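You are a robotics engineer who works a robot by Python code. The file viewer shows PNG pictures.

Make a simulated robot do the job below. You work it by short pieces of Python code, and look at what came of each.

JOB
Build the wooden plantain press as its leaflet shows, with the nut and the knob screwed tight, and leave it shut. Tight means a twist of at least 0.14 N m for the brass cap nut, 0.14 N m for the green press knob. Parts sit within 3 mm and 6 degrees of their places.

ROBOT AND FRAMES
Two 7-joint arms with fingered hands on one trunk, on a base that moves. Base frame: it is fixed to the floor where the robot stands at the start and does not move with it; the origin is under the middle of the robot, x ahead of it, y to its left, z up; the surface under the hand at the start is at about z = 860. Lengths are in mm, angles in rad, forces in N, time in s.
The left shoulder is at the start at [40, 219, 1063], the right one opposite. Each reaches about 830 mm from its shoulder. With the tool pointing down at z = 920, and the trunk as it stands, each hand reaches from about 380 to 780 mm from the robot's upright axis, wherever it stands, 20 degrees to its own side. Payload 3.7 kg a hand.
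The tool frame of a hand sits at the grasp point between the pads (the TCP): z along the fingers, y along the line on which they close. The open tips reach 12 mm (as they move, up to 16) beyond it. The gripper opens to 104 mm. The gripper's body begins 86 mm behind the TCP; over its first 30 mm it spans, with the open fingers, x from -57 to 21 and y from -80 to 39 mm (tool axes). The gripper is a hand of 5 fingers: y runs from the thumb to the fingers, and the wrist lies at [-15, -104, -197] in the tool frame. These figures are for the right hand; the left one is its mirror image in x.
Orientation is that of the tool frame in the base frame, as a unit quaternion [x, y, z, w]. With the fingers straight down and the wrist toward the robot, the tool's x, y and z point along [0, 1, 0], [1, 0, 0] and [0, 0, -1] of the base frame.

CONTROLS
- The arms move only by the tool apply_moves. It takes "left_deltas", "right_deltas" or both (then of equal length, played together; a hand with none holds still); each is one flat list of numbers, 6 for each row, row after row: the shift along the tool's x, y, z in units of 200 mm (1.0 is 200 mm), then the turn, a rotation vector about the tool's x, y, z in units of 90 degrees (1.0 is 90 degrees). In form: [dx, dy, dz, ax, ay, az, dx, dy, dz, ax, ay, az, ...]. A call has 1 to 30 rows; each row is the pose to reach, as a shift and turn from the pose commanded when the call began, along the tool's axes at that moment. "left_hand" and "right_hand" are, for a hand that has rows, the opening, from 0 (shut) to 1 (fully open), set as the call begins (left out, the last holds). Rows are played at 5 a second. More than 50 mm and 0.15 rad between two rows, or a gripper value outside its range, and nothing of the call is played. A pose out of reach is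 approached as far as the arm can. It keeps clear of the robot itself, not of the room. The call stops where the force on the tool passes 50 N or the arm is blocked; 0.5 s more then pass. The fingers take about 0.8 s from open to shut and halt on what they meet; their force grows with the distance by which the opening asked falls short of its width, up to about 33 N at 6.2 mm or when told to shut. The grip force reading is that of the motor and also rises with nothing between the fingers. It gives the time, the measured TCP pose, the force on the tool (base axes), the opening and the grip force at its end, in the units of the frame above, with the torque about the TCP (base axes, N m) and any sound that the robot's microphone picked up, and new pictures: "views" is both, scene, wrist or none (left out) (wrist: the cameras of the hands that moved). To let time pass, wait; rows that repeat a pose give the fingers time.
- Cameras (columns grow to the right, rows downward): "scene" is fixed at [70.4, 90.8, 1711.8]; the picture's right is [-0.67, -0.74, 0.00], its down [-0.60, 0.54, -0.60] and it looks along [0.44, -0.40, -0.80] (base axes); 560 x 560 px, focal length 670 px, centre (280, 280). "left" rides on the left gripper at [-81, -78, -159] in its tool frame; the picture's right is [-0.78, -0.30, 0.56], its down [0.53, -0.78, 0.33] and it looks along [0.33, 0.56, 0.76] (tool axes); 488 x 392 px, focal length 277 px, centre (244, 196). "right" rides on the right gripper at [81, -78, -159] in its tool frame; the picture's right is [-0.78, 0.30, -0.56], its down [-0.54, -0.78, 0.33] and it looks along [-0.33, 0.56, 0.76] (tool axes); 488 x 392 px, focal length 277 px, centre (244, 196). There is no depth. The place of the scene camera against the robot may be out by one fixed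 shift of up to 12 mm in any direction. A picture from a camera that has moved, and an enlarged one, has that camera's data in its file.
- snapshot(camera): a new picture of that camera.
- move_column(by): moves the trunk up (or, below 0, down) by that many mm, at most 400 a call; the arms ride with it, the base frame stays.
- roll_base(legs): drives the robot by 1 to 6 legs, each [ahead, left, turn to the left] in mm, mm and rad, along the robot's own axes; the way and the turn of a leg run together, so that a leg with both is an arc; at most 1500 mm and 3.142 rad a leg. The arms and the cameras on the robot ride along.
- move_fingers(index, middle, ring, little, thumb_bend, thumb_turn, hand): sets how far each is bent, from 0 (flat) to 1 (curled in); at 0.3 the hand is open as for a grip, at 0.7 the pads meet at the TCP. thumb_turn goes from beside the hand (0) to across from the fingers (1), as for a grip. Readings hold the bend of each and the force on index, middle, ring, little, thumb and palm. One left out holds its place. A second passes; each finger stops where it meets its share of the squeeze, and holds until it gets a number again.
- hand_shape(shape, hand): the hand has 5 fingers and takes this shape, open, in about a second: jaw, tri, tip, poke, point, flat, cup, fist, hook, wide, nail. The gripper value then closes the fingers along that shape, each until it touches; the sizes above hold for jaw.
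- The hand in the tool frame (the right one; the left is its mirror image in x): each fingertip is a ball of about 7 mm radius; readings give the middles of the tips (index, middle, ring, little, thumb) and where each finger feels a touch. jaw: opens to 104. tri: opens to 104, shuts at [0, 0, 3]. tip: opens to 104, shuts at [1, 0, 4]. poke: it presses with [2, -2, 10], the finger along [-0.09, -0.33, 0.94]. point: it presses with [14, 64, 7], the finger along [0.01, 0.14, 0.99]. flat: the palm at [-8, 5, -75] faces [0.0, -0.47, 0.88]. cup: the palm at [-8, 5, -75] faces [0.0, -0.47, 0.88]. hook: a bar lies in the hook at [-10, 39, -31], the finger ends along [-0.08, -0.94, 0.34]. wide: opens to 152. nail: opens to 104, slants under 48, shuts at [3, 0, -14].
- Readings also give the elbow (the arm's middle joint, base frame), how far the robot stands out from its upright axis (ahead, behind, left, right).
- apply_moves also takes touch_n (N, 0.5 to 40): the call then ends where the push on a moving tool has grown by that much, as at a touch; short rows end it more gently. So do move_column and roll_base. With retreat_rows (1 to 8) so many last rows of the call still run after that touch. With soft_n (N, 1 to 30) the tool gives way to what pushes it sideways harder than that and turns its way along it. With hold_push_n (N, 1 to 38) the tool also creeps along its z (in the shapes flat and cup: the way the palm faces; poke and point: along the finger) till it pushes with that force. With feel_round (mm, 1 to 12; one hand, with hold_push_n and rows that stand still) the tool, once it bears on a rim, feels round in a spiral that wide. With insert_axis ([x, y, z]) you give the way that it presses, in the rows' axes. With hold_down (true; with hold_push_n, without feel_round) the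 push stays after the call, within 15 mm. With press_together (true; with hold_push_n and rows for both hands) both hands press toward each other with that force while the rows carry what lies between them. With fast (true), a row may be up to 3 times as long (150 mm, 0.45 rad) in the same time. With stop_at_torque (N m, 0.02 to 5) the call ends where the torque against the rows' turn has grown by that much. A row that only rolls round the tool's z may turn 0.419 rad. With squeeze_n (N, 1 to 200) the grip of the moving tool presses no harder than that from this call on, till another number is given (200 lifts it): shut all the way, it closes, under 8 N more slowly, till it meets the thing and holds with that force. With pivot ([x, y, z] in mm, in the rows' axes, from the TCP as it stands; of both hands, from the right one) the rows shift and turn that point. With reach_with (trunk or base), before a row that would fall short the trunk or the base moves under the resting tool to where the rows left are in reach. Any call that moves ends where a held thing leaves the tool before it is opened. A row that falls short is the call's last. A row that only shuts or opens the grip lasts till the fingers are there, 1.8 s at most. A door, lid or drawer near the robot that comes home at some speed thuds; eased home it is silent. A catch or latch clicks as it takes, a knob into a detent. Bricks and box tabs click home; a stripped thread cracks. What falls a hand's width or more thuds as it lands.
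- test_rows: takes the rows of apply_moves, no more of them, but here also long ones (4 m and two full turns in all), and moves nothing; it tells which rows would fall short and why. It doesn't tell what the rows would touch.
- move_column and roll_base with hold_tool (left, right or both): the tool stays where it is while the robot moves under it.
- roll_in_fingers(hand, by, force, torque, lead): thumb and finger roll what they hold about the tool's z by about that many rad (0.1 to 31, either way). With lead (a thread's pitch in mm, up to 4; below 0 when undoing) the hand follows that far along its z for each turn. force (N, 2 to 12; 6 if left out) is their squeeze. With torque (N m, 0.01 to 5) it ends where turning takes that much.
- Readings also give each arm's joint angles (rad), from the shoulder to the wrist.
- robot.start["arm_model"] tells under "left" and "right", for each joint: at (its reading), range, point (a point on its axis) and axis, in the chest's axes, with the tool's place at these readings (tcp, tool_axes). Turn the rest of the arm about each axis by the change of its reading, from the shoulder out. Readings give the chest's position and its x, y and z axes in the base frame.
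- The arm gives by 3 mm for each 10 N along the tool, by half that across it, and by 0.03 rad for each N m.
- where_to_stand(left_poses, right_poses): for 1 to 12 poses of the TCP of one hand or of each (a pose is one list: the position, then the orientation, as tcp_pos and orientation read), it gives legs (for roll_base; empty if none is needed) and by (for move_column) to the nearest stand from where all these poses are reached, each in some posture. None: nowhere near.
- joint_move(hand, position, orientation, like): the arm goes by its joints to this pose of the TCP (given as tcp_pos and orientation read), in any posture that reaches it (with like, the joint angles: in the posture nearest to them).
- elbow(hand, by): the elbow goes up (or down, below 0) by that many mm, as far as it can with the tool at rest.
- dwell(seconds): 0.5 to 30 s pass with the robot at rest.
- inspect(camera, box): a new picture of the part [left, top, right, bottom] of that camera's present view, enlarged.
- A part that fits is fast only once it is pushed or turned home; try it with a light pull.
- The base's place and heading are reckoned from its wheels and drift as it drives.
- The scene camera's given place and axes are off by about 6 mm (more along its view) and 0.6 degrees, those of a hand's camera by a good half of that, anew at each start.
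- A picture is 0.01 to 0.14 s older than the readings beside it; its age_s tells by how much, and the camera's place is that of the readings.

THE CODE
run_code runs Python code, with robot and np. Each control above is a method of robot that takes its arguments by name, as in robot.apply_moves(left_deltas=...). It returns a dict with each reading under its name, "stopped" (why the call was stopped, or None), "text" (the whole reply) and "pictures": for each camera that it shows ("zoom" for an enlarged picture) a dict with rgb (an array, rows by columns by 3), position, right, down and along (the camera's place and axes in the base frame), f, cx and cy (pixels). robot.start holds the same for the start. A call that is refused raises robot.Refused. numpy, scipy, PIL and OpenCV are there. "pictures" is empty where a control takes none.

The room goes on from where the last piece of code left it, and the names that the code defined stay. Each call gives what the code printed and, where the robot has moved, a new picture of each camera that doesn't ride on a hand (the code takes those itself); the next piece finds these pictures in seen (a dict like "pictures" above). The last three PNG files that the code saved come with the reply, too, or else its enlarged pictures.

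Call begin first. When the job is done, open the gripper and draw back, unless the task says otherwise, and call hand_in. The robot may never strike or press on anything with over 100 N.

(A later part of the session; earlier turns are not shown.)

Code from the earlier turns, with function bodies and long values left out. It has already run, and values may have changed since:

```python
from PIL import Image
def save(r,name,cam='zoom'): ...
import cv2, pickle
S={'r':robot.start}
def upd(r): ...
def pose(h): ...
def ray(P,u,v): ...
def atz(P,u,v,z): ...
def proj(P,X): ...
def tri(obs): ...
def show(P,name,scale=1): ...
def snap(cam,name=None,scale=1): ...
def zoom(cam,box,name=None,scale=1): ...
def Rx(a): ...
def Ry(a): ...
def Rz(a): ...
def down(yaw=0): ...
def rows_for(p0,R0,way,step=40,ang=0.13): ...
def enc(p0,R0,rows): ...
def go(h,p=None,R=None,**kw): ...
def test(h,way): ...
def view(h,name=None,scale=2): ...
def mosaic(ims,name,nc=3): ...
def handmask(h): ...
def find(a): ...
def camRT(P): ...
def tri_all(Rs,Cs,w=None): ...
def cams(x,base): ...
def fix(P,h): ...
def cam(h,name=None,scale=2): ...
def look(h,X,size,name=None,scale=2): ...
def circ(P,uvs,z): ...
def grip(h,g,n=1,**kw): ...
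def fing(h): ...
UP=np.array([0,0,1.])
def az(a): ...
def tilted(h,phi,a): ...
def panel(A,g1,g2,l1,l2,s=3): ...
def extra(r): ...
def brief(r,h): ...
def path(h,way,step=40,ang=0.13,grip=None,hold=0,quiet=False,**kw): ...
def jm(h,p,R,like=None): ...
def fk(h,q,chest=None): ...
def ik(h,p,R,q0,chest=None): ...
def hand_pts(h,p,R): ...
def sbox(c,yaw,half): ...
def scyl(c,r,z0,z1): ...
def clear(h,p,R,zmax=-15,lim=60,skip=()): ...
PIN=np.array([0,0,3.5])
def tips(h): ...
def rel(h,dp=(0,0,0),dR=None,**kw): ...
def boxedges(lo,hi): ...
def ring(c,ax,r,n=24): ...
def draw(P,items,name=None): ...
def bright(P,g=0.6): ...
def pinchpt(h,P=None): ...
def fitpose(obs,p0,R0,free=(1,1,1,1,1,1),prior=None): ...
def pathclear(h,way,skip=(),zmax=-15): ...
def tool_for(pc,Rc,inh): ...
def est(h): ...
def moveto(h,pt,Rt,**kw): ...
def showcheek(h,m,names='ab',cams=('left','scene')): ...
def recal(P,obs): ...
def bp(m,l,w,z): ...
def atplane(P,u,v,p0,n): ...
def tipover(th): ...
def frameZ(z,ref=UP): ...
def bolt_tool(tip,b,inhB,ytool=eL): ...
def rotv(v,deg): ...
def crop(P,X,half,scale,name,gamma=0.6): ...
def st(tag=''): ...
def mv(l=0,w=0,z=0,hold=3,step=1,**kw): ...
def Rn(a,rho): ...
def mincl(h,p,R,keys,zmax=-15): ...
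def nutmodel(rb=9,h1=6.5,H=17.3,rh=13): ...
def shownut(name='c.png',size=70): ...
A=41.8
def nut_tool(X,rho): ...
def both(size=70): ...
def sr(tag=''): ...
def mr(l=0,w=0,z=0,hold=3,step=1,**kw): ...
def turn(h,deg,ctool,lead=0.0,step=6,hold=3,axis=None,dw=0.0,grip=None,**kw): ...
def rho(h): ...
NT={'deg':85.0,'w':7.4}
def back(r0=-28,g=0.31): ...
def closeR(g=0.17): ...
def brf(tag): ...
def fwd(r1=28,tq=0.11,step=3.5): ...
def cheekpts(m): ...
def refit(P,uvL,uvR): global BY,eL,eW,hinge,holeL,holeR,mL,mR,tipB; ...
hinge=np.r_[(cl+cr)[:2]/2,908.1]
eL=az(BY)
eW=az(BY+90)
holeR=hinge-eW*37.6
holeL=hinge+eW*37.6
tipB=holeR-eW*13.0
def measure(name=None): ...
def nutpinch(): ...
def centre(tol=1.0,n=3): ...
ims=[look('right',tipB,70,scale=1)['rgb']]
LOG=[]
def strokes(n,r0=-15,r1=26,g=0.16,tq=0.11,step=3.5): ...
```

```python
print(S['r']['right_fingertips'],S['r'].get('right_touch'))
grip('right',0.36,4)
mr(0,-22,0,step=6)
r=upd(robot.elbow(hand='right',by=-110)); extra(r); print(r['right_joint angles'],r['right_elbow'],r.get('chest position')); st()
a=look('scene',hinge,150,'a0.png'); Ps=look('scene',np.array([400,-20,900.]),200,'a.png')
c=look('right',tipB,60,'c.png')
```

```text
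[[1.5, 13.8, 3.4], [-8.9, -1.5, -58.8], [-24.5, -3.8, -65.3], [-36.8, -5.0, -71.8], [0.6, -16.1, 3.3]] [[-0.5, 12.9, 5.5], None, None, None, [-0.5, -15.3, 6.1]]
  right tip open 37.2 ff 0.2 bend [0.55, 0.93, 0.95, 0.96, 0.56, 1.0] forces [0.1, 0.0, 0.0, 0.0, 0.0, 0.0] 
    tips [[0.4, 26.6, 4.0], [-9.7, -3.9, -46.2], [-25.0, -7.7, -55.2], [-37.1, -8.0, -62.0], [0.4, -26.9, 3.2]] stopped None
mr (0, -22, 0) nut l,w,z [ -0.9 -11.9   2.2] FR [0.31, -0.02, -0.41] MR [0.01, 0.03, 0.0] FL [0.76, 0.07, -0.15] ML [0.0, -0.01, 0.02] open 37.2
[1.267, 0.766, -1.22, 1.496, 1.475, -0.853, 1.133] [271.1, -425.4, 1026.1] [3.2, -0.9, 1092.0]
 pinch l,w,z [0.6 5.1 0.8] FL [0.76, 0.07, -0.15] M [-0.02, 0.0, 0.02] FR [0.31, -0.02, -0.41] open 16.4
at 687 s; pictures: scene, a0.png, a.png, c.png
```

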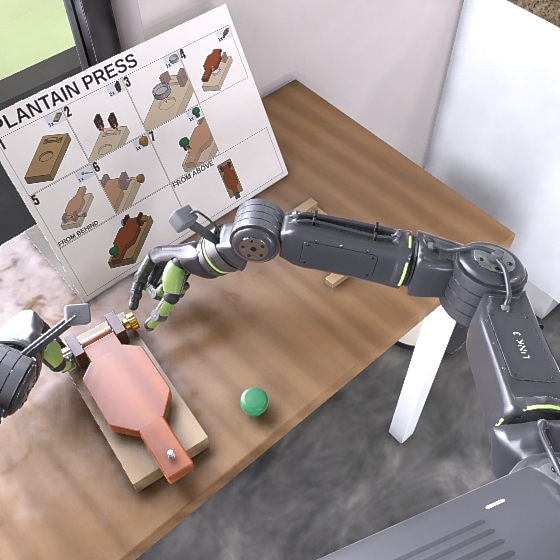

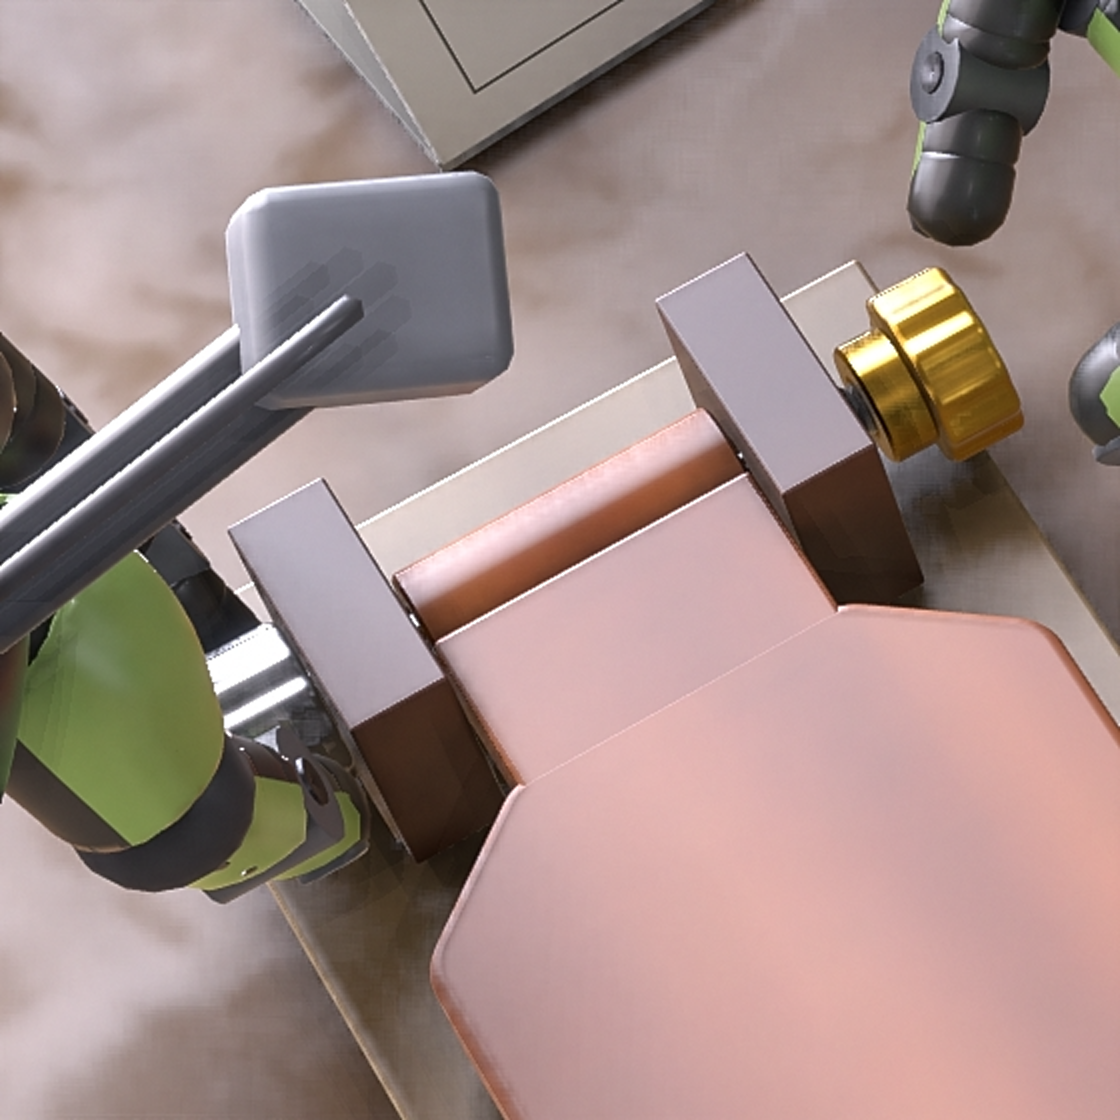

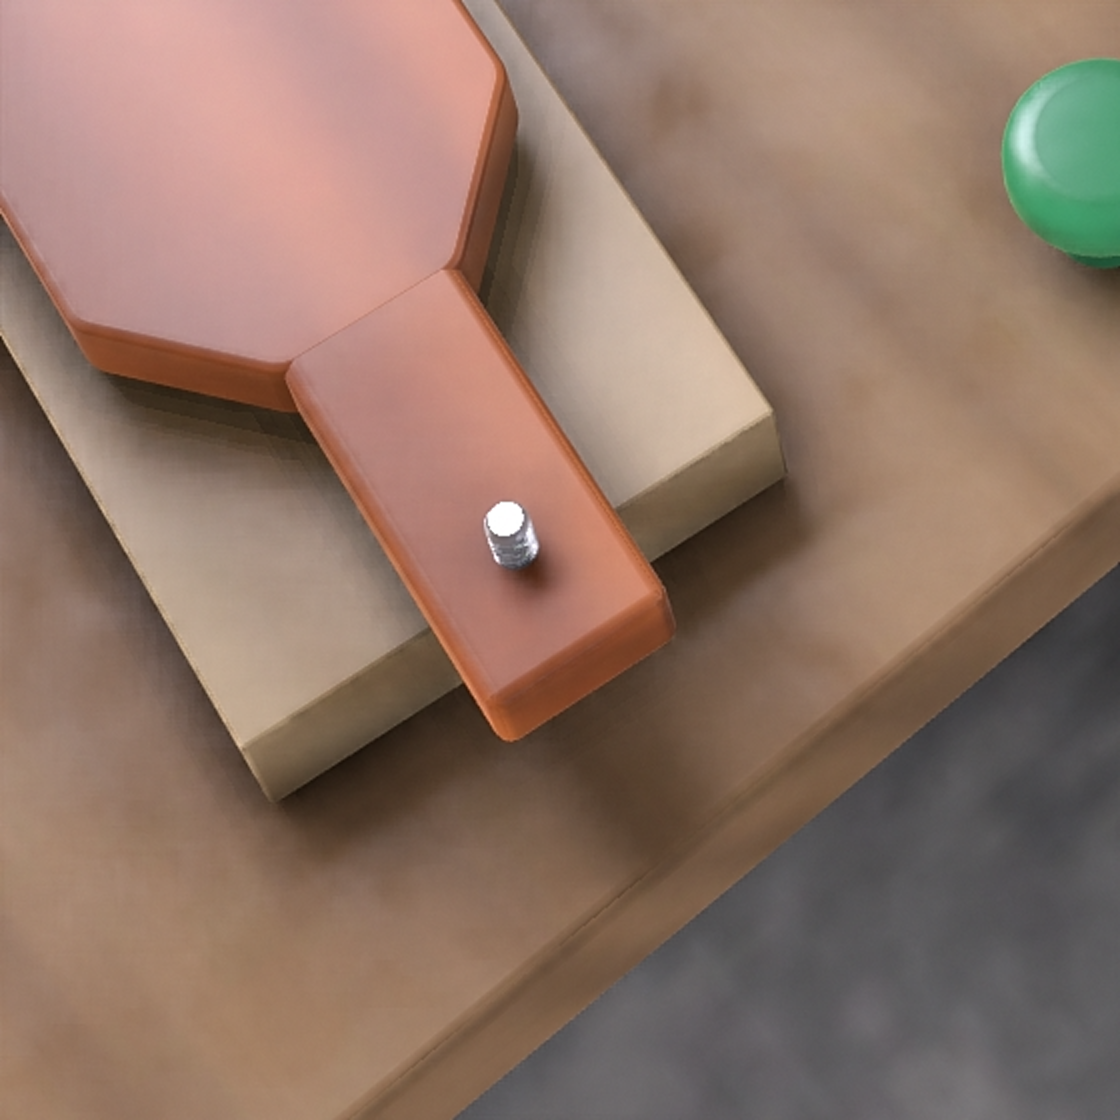

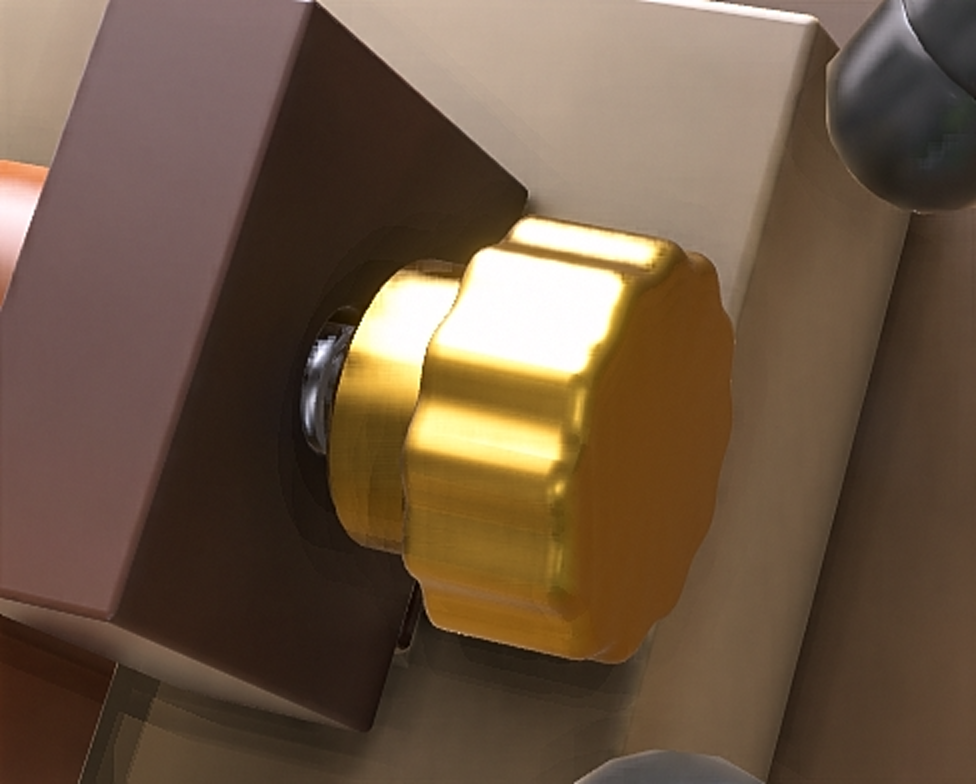

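```python
cl,cr=refit(a,[(229,528),(323,479),(444,678),(352,729)],[(656,299),(747,252),(874,443),(783,492)])
stud=atz(Ps,506,520,933); hinge=np.r_[(cl+cr)[:2]/2,908.1]; d=hinge-stud; print(stud,np.degrees(np.arctan2(d[1],d[0])))
BY=-6.7; eL=az(BY); eW=az(BY+90)
holeR=hinge-eW*37.6; holeL=hinge+eW*37.6; tipB=holeR-eW*13.0
m=measure(); print(m); NT['face']=m[1]-18.9
def nutpinch(): return holeR-eW*(NT['face']+13.3)-eL*0.3-UP*0.3
R=Rn(A,4); r=moveto('right',nutpinch()-eW*6-R@PIN,R,step=6,ang=0.08)
centre(0.9,4); brf('centred'); st()
r=upd(robot.apply_moves(right_deltas=[0.]*36,right_hand=0.15,squeeze_n=14)); brf('closed'); fing('right'); print(S['r'].get('right_touch'))
c=look('right',tipB,60,'c.png'); a=look('scene',hinge,150,'a.png')
```

```text
centres [613.548  -6.378 925.9  ] [606.586 -68.11  925.9  ] yaw -6.434073878247184 dist 62.12349913640258
[397.895 -12.752 933.   ] -6.584764242242661
(np.float64(3.793086009160713), np.float64(23.51275517710604), np.float64(-13.972390721500712), np.float64(10.640249659811603))
right t=688.1 pos [604.4, -98.6, 911.1] F [-0.6, 0.0, -0.3] M [-0.01, 0.01, -0.01] open 37.2 ff 0.0 q [1.22, 0.8, -1.23, 1.62, 1.24, -0.7, 1.24]
   err [2.1 1.8 1.8] ang [ 0.02 -0.16  0.17]
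centred t 691.2 tot 571 rho 4 e [ 0.1 -0.5 -0.5] ff 0.1 0.1 FR [-0.1 -0.2  0.1] FL [0.6 0.2 0.1] TR -0.01 TL 0.02
 pinch l,w,z [0.2 8.  1. ] FL [0.55, 0.23, 0.12] M [-0.01, 0.02, -0.02] FR [-0.11, -0.17, 0.07] open 16.2
closed t 693.6 tot 571 rho 4 e [ 0.3 -0.4 -0.7] ff 12.0 11.6 FR [ 0.2  0.2 -0.1] FL [-0.2 -0.3 -0.2] TR 0.03 TL -0.02
  right tip open 20.4 ff 14.1 bend [0.63, 1.0, 1.0, 1.0, 0.62, 1.0] forces [12.0, 0.0, 0.0, 0.1, 11.6, 0.0] 
    tips [[0.1, 16.6, 4.2], [-8.1, -2.3, -57.8], [-24.5, -6.4, -64.4], [-35.6, -6.1, -69.8], [0.1, -16.8, 3.1]] stopped None
[[0.0, 12.3, 3.8], None, None, None, [-0.7, -11.9, 3.0]]
at 694 s; pictures: scene, c.png, a.png
```

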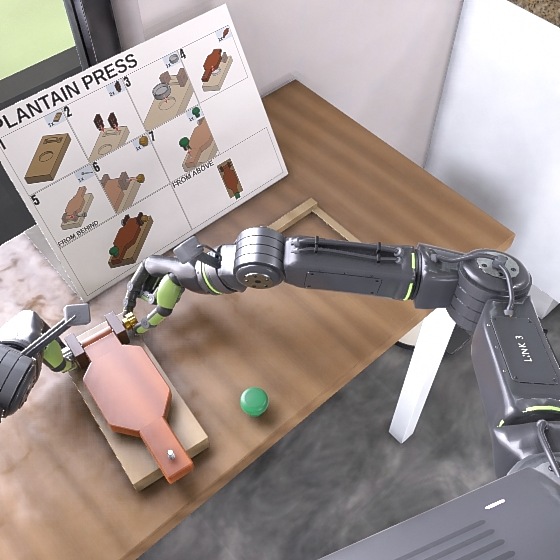

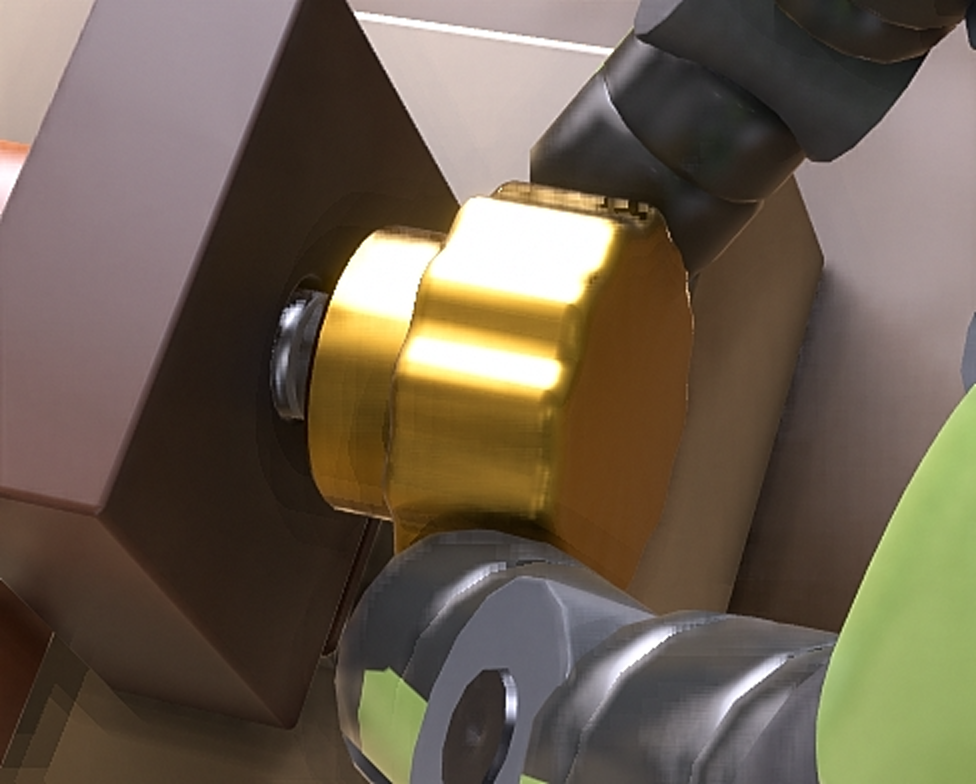

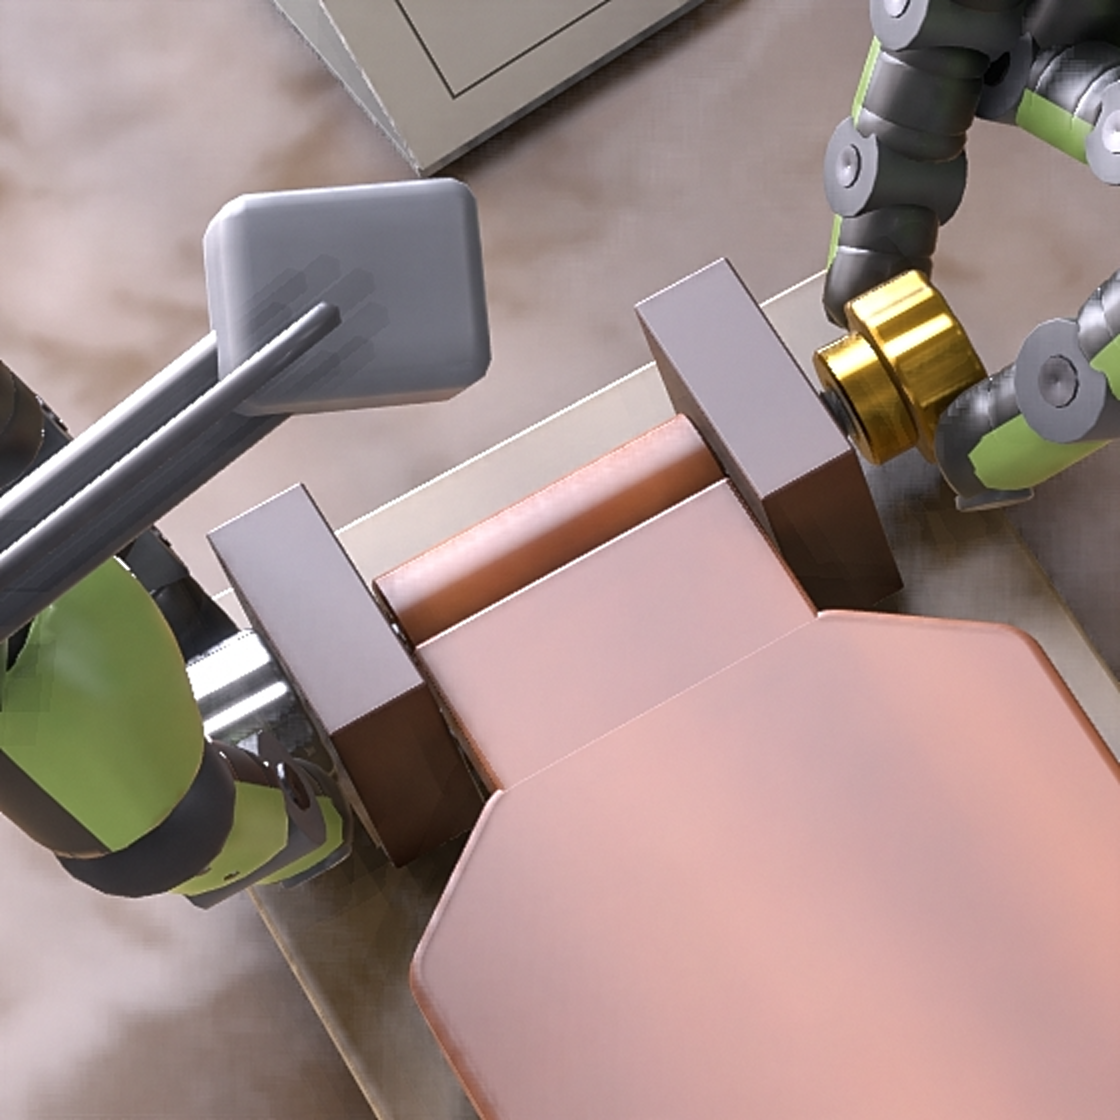

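```python
def RLn(r_):
    z=-UP*np.cos(np.radians(18))-eW*np.sin(np.radians(18)); return rotv(eW,r_)@np.array([np.cross(eL,z),eL,z]).T
LP={'w':9.0}
def headpinch(): return holeL+eW*LP['w']+eL*0.6+UP*0.7
def backL(r0=24,g=0.30):
    p0,R0=pose('left'); c0=p0+R0@PIN; a0=rho('left'); n=max(2,int(np.ceil(abs(r0-a0)/8))); X=headpinch()
    rows=[(p0,R0)]*3
    for i in range(1,n+1):
        R=RLn(a0+(r0-a0)*i/n); rows.append((c0+(X-c0)*min(1,2*i/n)-R@PIN,R))
    rows+=[rows[-1]]*2
    r=upd(robot.apply_moves(left_deltas=enc(p0,R0,rows),left_hand=g)); extra(r)
    for i in range(2):
        p,R=est('left'); e=X-(p+R@PIN)
        if np.linalg.norm(e)<1.4: break
        p0,R0=pose('left'); r=upd(robot.apply_moves(left_deltas=enc(p0,R0,[(p0+0.7*e,R0)]*3)))
    return r
def sepv(h): T=S['r'][h+'_fingertips']; return T[0][1]-T[4][1]
def brl(tag):
    r=S['r']; p,R=pose('left'); e=p+R@PIN-headpinch(); p,R=pose('right'); e2=p+R@PIN-nutpinch()
    f=lambda e:np.round([e@eL,e@eW,e[2]],1)
    print(tag,'t',r['time'],'tot %.0f rho %.0f'%(NT['deg'],rho('left')),'eL',f(e),'eR',f(e2),'ff %.0f %.0f sep %.1f %.1f'%(r['left_finger forces'][0],r['right_finger forces'][0],sepv('left'),sepv('right')),'FR',np.round(r['right_mean force'],1),'FL',np.round(r['left_mean force'],1),'TR %.2f TL %.2f'%(np.array(r['right_moment'])@eW,np.array(r['left_moment'])@eW))
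def fwdL(r1=-15,tq=0.11,step=3.5,hold=2):
    a0=rho('left'); kw={} if tq is None else {'stop_at_torque':tq}
    r=turn('left',r1-a0,PIN,step=step,hold=hold,**kw); NT['deg']+=a0-rho('left'); return r
def strokesL(n,r0=24,r1=-15,g=0.14,tq=0.11,step=3.5):
    for i in range(n):
        backL(r0); fb=np.linalg.norm(S['r']['left_mean force'])
        upd(robot.apply_moves(left_deltas=[0.]*24,left_hand=g)); ff=S['r']['left_finger forces']
        if sepv('left')<28.5 or min(ff[0],ff[4])<2: brl('grip odd'); return False
        r=fwdL(r1,tq,step); m=measure(); NT['face']=m[1]-18.9
        brl('face %.2f fb %.1f ff0 %.0f'%(NT['face'],fb,ff[0])); LOG.append((NT['deg'],NT['face']))
        if r['stopped'] or sepv('right')<31.5: return False
        if np.array(S['r']['right_mean force'])@eW>1.0: mr(0,0.6,0,hold=1)
    return True
strokesL(3)
print(S['r']['left_joint angles'])
c=look('right',tipB,60,'c.png'); b=look('left',holeL,60,'b.png')
```

```text
face 5.21 fb 0.2 ff0 21 t 702.0 tot 609 rho -14 eL [-0.4  1.2 -0. ] eR [-0.1 -0.2 -0.1] ff 13 13 sep 32.6 33.4 FR [ 0.6 -0.5  0. ] FL [-0.2  0.2  0.4] TR -0.04 TL 0.04
face 4.93 fb 0.3 ff0 13 t 710.7 tot 648 rho -15 eL [1.5 0.  0.5] eR [-0.  -0.1 -0.1] ff 17 13 sep 30.9 33.4 FR [ 0.5  0.  -0.1] FL [ 1.1 -0.4  0.6] TR -0.01 TL 0.04
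face 4.73 fb 0.4 ff0 9 t 720.2 tot 686 rho -15 eL [-0.5  0.4 -1.2] eR [ 0.6 -1.1  0.1] ff 7 12 sep 33.1 33.4 FR [0.5 0.2 0. ] FL [-0.1 -0.2  0.9] TR -0.02 TL -0.01
[1.485, 0.508, -1.552, 1.616, 0.752, -0.874, 1.358]
at 720 s; pictures: scene, c.png, b.png
```

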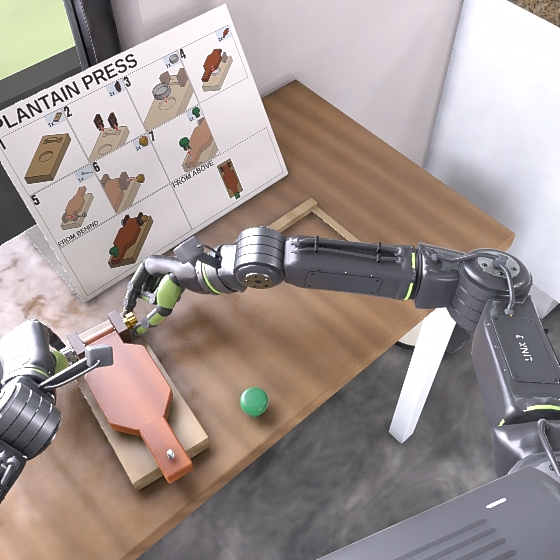

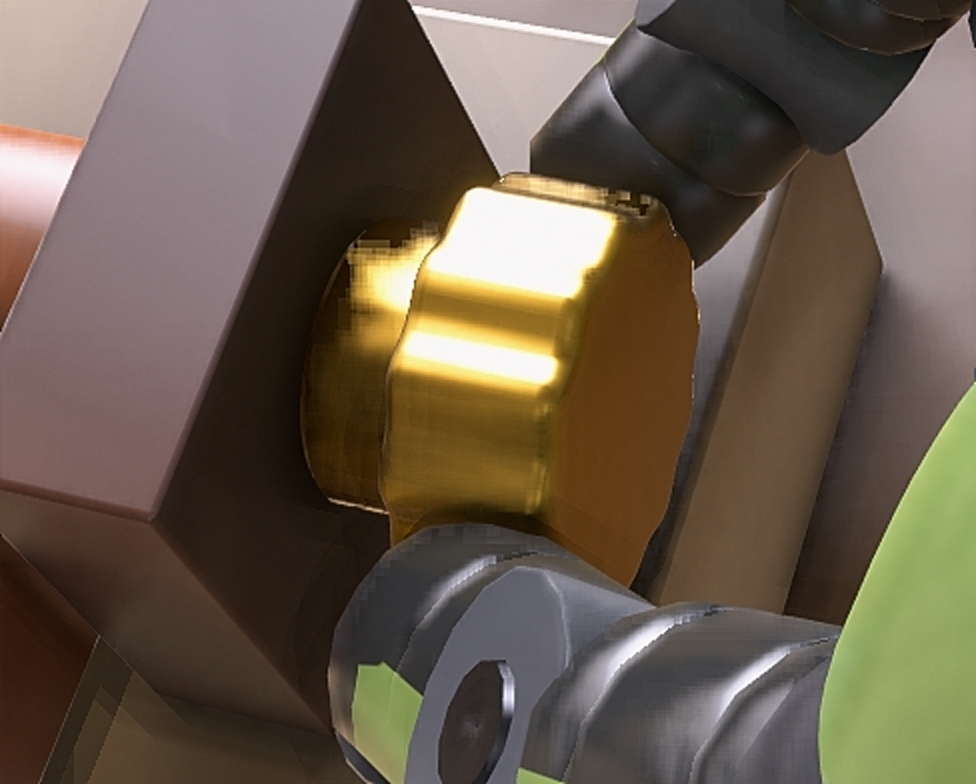

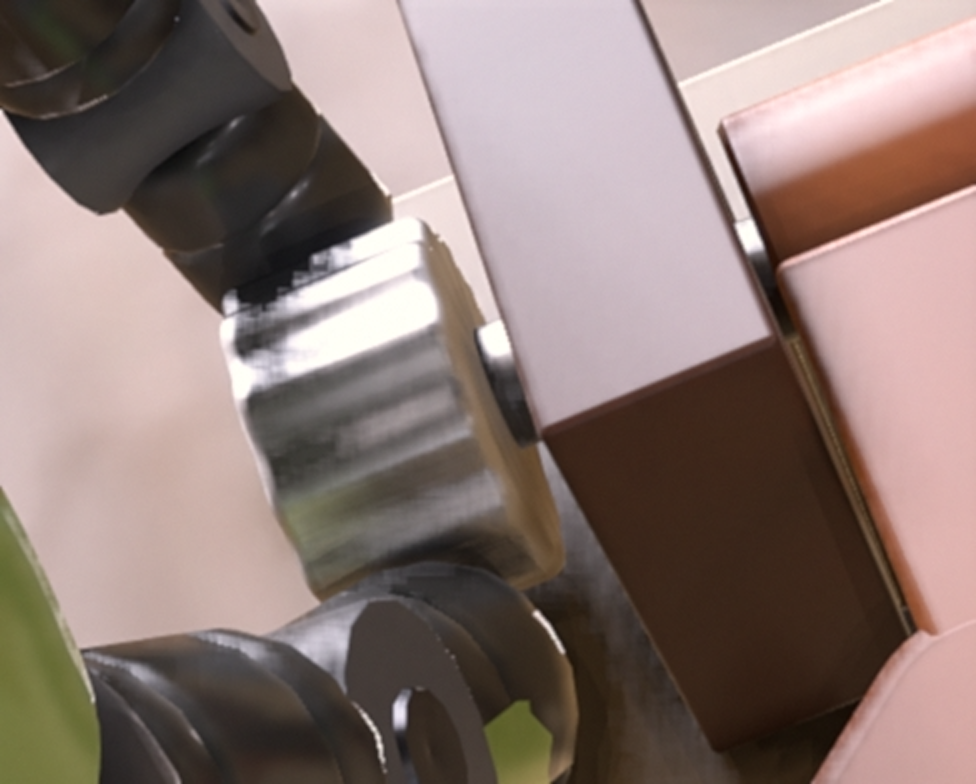

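```python
a=look('scene',hinge,150,'a0.png'); Ps=look('scene',np.array([400,-20,900.]),200,'a.png')
b=cam('left','b.png')
print(S['r']['left_fingertips'],S['r'].get('left_touch'),S['r']['left_finger forces'])
```

```text
[[-0.8, 16.5, 3.7], [9.5, -2.1, -57.5], [25.1, -5.5, -66.2], [36.4, -4.8, -70.0], [-0.2, -16.6, 2.9]] [[1.1, 10.6, 4.3], None, None, None, [0.5, -11.4, 2.7]] [7.1, 0.1, 0.0, 0.0, 6.5, 0.1]
at 720 s; pictures: a0.png, a.png, b.png
```

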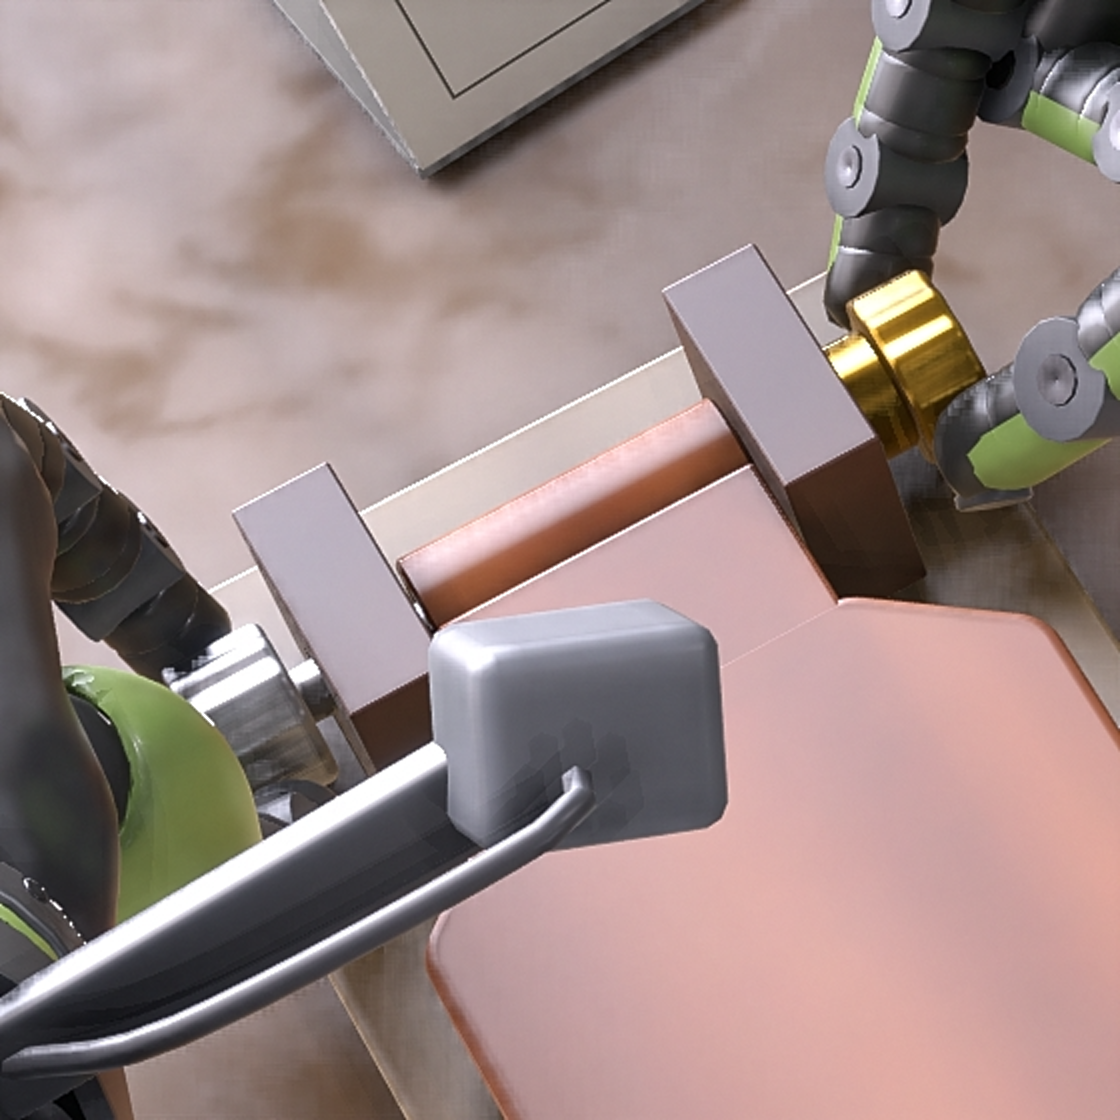

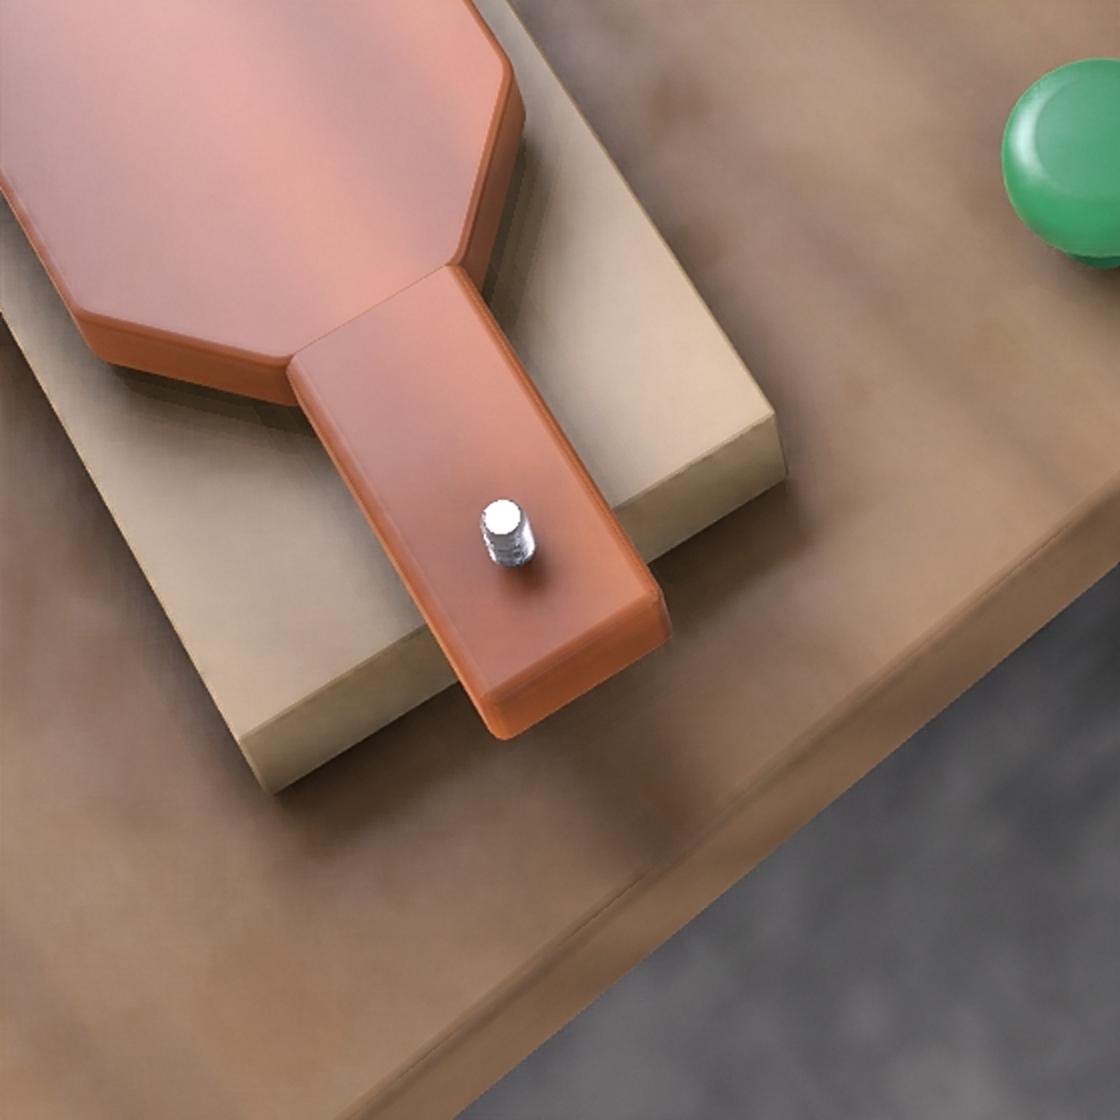

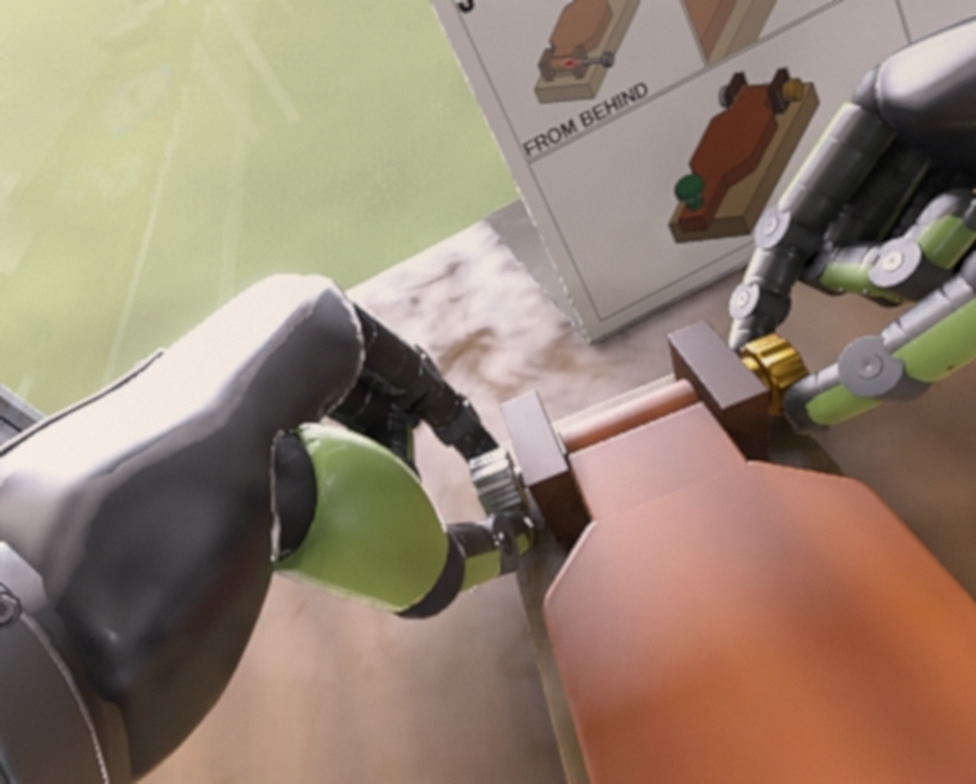

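```python
Q=np.array([atz(a,*uv,925.9) for uv in [(233,512),(327,463),(662,291),(752,244),(876,435),(786,485)]])
cr=Q[2:].mean(0); stud=atz(Ps,503,517,933)
BY=-7.75; eL=az(BY); eW=az(BY+90)
hinge=np.r_[(cr+eW*31.05)[:2],908.1]; d=hinge-stud; print(hinge,np.degrees(np.arctan2(d[1],d[0])), (Q[0]-Q[3])@eL)
holeR=hinge-eW*37.6; holeL=hinge+eW*37.6; tipB=holeR-eW*13.0
TC=bp(cr,12,0,925.9)
def grab(): 
    P=look('scene',TC,115,scale=1); return P,cv2.cvtColor(P['rgb'],cv2.COLOR_RGB2GRAY).astype(np.float32)
P0,G0=grab(); u0,v0=proj(P0,TC).round().astype(int); TP=G0[v0-50:v0+30,u0-45:u0+25]
Image.fromarray(cv2.resize(TP.astype(np.uint8),None,fx=6,fy=6)).save('t.png')
def shift():
    P,G=grab(); M=cv2.matchTemplate(G[v0-110:v0+90,u0-105:u0+85],TP,cv2.TM_CCOEFF_NORMED); _,sc,_,(x,y)=cv2.minMaxLoc(M)
    d=atz(P0,u0+x-60,v0+y-60,925.9)-atz(P0,u0,v0,925.9); return np.round([d@eL,d@eW,sc],2)
print(shift(),measure())
p,R=est('left'); print('left pinch',(p+R@PIN-holeL)@np.array([eL,eW,UP]).T)
LP['w']=12.6; LP['deg0']=NT['deg']
def headpinch(): return holeL+eW*(LP['w']-(NT['deg']-LP['deg0'])/360*1.25)+eL*0.6+UP*0.7
def backL(r0=24,g=0.30,sp=5.5):
    p0,R0=pose('left'); c0=p0+R0@PIN; a0=rho('left'); n=max(2,int(np.ceil(abs(r0-a0)/sp))); X=headpinch()
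    rows=[(p0,R0)]*3
    for i in range(1,n+1):
        R=RLn(a0+(r0-a0)*i/n); rows.append((c0+(X-c0)*min(1,2*i/n)-R@PIN,R))
    rows+=[rows[-1]]*2
    r=upd(robot.apply_moves(left_deltas=enc(p0,R0,rows),left_hand=g)); extra(r)
    for i in range(2):
        p,R=est('left'); e=X-(p+R@PIN)
        if np.linalg.norm(e)<1.4: break
        p0,R0=pose('left'); r=upd(robot.apply_moves(left_deltas=enc(p0,R0,[(p0+0.7*e,R0)]*3)))
    return r
def strokesL(n,r0=22,r1=-15,g=0.13,tq=0.11,step=3.5):
    for i in range(n):
        backL(r0); fb=np.linalg.norm(S['r']['left_mean force']); s1=shift()
        upd(robot.apply_moves(left_deltas=[0.]*24,left_hand=g)); ff=S['r']['left_finger forces']; s2=shift()
        if sepv('left')<28.5 or min(ff[0],ff[4])<2: brl('grip odd'); return False
        r=fwdL(r1,tq,step); m=measure(); NT['face']=m[1]-18.9; s3=shift()
        brl('face %.2f fb %.1f ff0 %.0f'%(NT['face'],fb,ff[0])); print('      shift',s1,s2,s3); LOG.append((NT['deg'],NT['face']))
        if r['stopped'] or sepv('right')<31.5: return False
    return True
strokesL(4)
c=look('right',tipB,60,'c.png'); b=look('left',holeL,60,'b.png')
```

```text
[610.276 -40.986 908.1  ] -7.618029363228736 -0.3402929730049918
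[0. 0. 1.] (np.float64(2.2825768090441527), np.float64(19.86305090896931), np.float64(-11.73873311146849), np.float64(11.223858982494598))
left pinch [-0.774 13.234 -0.087]
face 1.32 fb 0.3 ff0 8 t 728.4 tot 723 rho -15 eL [1.  1.  1.2] eR [ 1.1 -0.9  0.6] ff 16 12 sep 31.9 33.4 FR [-0.4 -1.1  0.4] FL [0.2 1.  0. ] TR 0.01 TL -0.02
      shift [0. 0. 1.] [0. 0. 1.] [0. 0. 1.]
face 1.14 fb 0.6 ff0 15 t 736.6 tot 760 rho -15 eL [-0.1 -1.4 -0.1] eR [ 1.3 -1.   0.3] ff 19 13 sep 30.5 33.4 FR [ 1.  -0.1 -0.2] FL [ 1.3 -0.3  0.6] TR 0.01 TL -0.01
      shift [0. 0. 1.] [0. 0. 1.] [0.34 0.06 0.95]
face 1.02 fb 0.7 ff0 27 t 745.6 tot 796 rho -15 eL [-0.2 -1.2 -0.4] eR [ 1.1 -1.1  0.4] ff 26 13 sep 28.9 33.4 FR [ 0.7  0.  -0.6] FL [-1.8 -0.   0.5] TR -0.01 TL 0.03
      shift [0.34 0.06 0.95] [0.34 0.06 0.95] [ 0.57 -0.04  0.97]
face 0.88 fb 0.4 ff0 12 t 754.6 tot 833 rho -15 eL [-1.8 -0.8 -0.4] eR [ 1.3 -1.2  0.1] ff 16 13 sep 33.0 33.4 FR [ 1.5  1.4 -0.2] FL [ 0.4 -2.2 -0.4] TR 0.01 TL 0.03
      shift [ 0.57 -0.04  0.93] [ 0.57 -0.04  0.97] [ 0.57 -0.04  0.95]
at 755 s; pictures: scene, t.png, c.png, b.png
```

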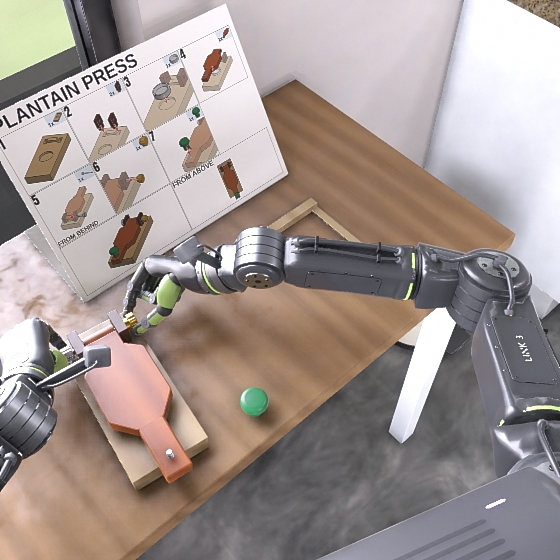

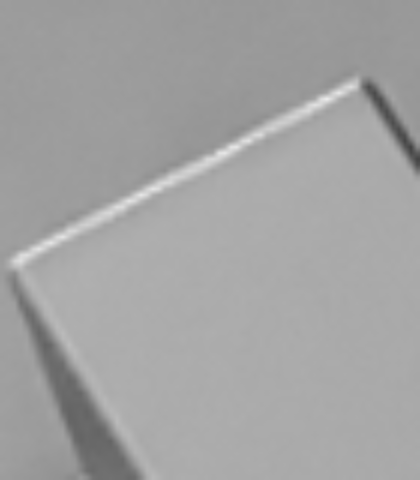

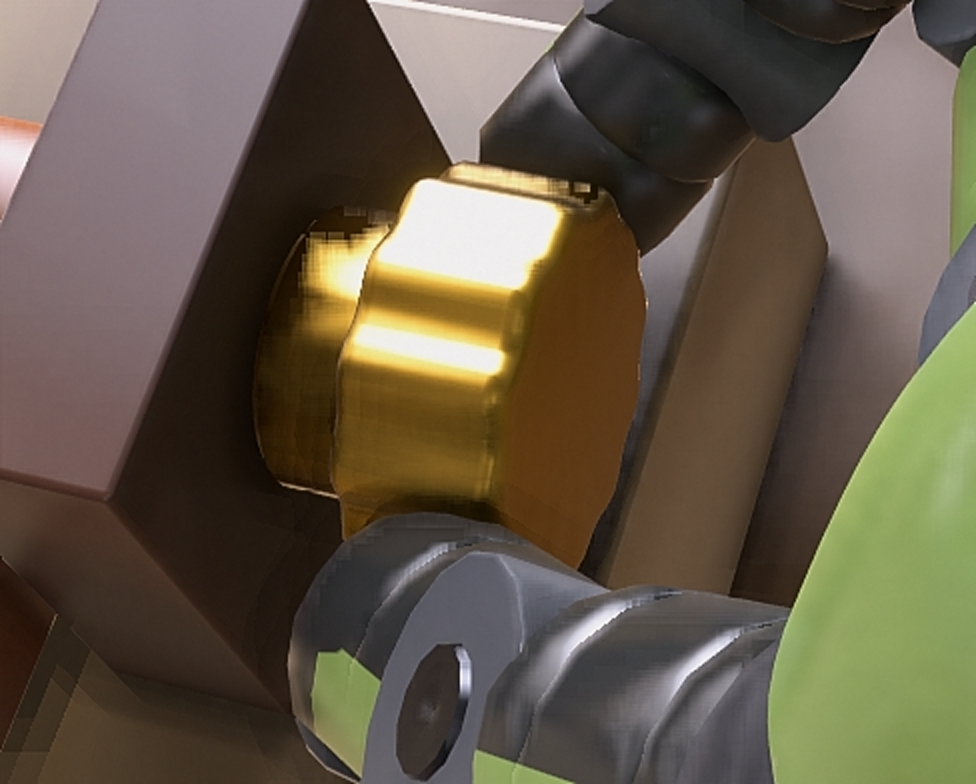

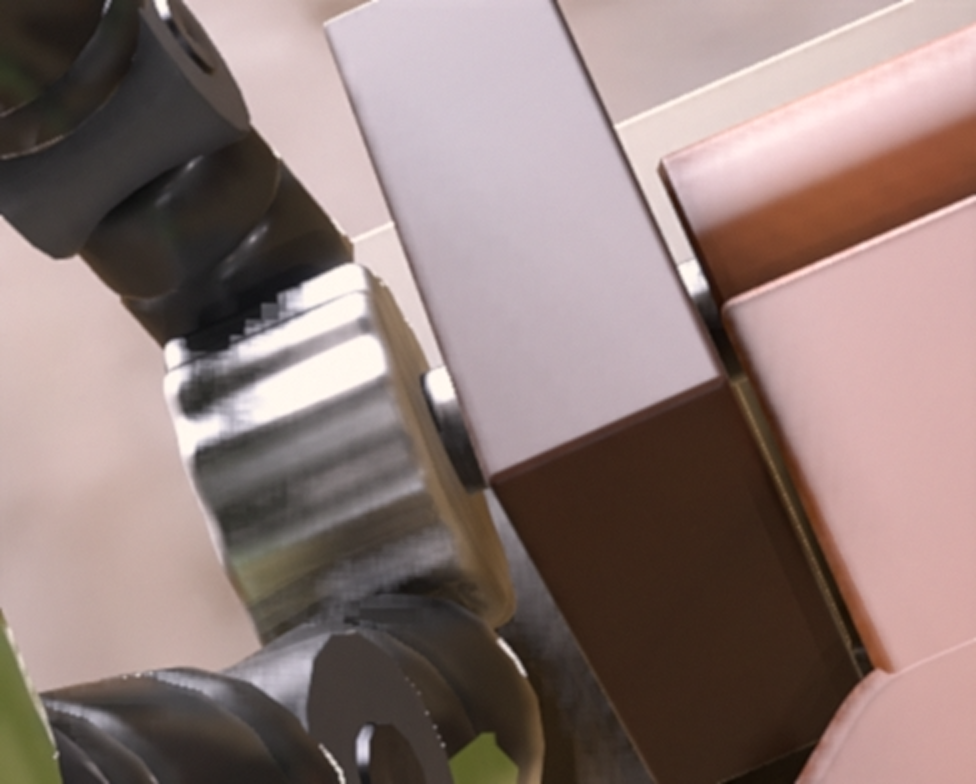

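```python
strokesL(9)
print(S['r']['left_joint angles'],S['r']['left_elbow'])
c=look('right',tipB,60,'c.png'); b=look('left',holeL,60,'b.png')
```

```text
face 1.89 fb 0.4 ff0 18 t 764.6 tot 870 rho -15 eL [ 0.1 -1.1  0.3] eR [ 1.3 -0.8  0.4] ff 19 14 sep 31.1 33.8 FR [ 1.5 -1.  -0.2] FL [-2.  -0.4 -0.1] TR 0.00 TL 0.03
      shift [ 0.57 -0.04  0.94] [ 0.57 -0.04  0.94] [ 0.66 -1.22  0.96]
face 2.32 fb 0.5 ff0 24 t 772.5 tot 906 rho -15 eL [1.1 2.3 0.5] eR [ 1.1 -0.2  0.2] ff 19 13 sep 31.4 34.0 FR [-0.3 -1.9 -0.4] FL [0.7 1.6 0. ] TR -0.04 TL -0.01
      shift [ 0.66 -1.22  0.95] [ 0.66 -1.22  0.95] [ 0.78 -1.05  0.97]
face 1.70 fb 0.3 ff0 15 t 781.3 tot 942 rho -15 eL [-0.2 -0.4 -1.2] eR [ 1.2 -0.5 -0. ] ff 22 14 sep 30.9 34.0 FR [ 1.4  0.2 -0.6] FL [ 1.1 -0.7  0.3] TR -0.02 TL 0.02
      shift [ 0.78 -1.05  0.97] [ 0.78 -1.05  0.97] [ 0.56 -0.49  0.93]
face 1.88 fb 0.4 ff0 16 t 789.4 tot 979 rho -15 eL [-1.1  1.   0.9] eR [ 1.1 -0.5  0.1] ff 18 13 sep 30.5 34.0 FR [ 0.4 -0.2 -0.6] FL [-0.3  0.7  1.4] TR -0.02 TL 0.00
      shift [ 0.56 -0.49  0.92] [ 0.56 -0.49  0.92] [ 0.22 -0.56  0.98]
face 2.07 fb 0.2 ff0 19 t 797.4 tot 1016 rho -15 eL [ 0.6 -1.8  0.4] eR [ 0.4  0.6 -0.3] ff 20 13 sep 31.3 33.9 FR [ 1.1 -0.8 -0.7] FL [-1. -1.  3.] TR -0.09 TL 0.04
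      shift [ 0.22 -0.56  0.98] [ 0.22 -0.56  0.97] [-0.02 -1.35  0.95]
face 2.17 fb 0.4 ff0 16 t 806.6 tot 1053 rho -15 eL [-1.6 -0.7 -3. ] eR [ 0.5  1.1 -0.6] ff 14 14 sep 31.8 34.0 FR [ 1.4 -0.8 -0.1] FL [-0.2 -0.1 -0. ] TR 0.02 TL 0.01
      shift [-0.02 -1.35  0.95] [ 0.21 -1.01  0.95] [ 0.21 -1.46  0.95]
face 2.67 fb 0.4 ff0 13 t 816.2 tot 1089 rho -15 eL [-0.2  0.1  0.5] eR [ 0.3  1.7 -0.5] ff 18 13 sep 31.3 34.1 FR [-0.9 -1.3 -0.1] FL [1.8 1.5 0.5] TR 0.01 TL -0.03
      shift [-0.02 -1.35  0.94] [-0.02 -1.35  0.94] [-0.01 -0.9   0.93]
face 2.12 fb 0.3 ff0 20 t 824.8 tot 1126 rho -15 eL [-0.   0.5  0.6] eR [ 0.4  0.9 -0.5] ff 20 13 sep 30.0 33.6 FR [ 0.3 -0.6 -0.4] FL [ 0.9 -0.4  0.4] TR -0.03 TL 0.04
      shift [-0.24 -1.24  0.96] [-0.24 -1.24  0.96] [-0.24 -1.24  0.97]
face 2.15 fb 0.4 ff0 14 t 832.9 tot 1162 rho -15 eL [ 0.6 -2.3 -0.4] eR [ 0.4  1.  -0.5] ff 20 13 sep 31.7 33.6 FR [ 0.1 -1.3 -0.9] FL [0.3 1.2 0.3] TR -0.02 TL 0.02
      shift [-0.24 -1.24  0.96] [-0.24 -1.24  0.96] [-0.24 -1.24  0.97]
[1.861, 0.414, -2.094, 1.606, 0.794, -0.586, 1.737] [329.6, 330.0, 1170.1]
at 833 s; pictures: scene, c.png, b.png
```

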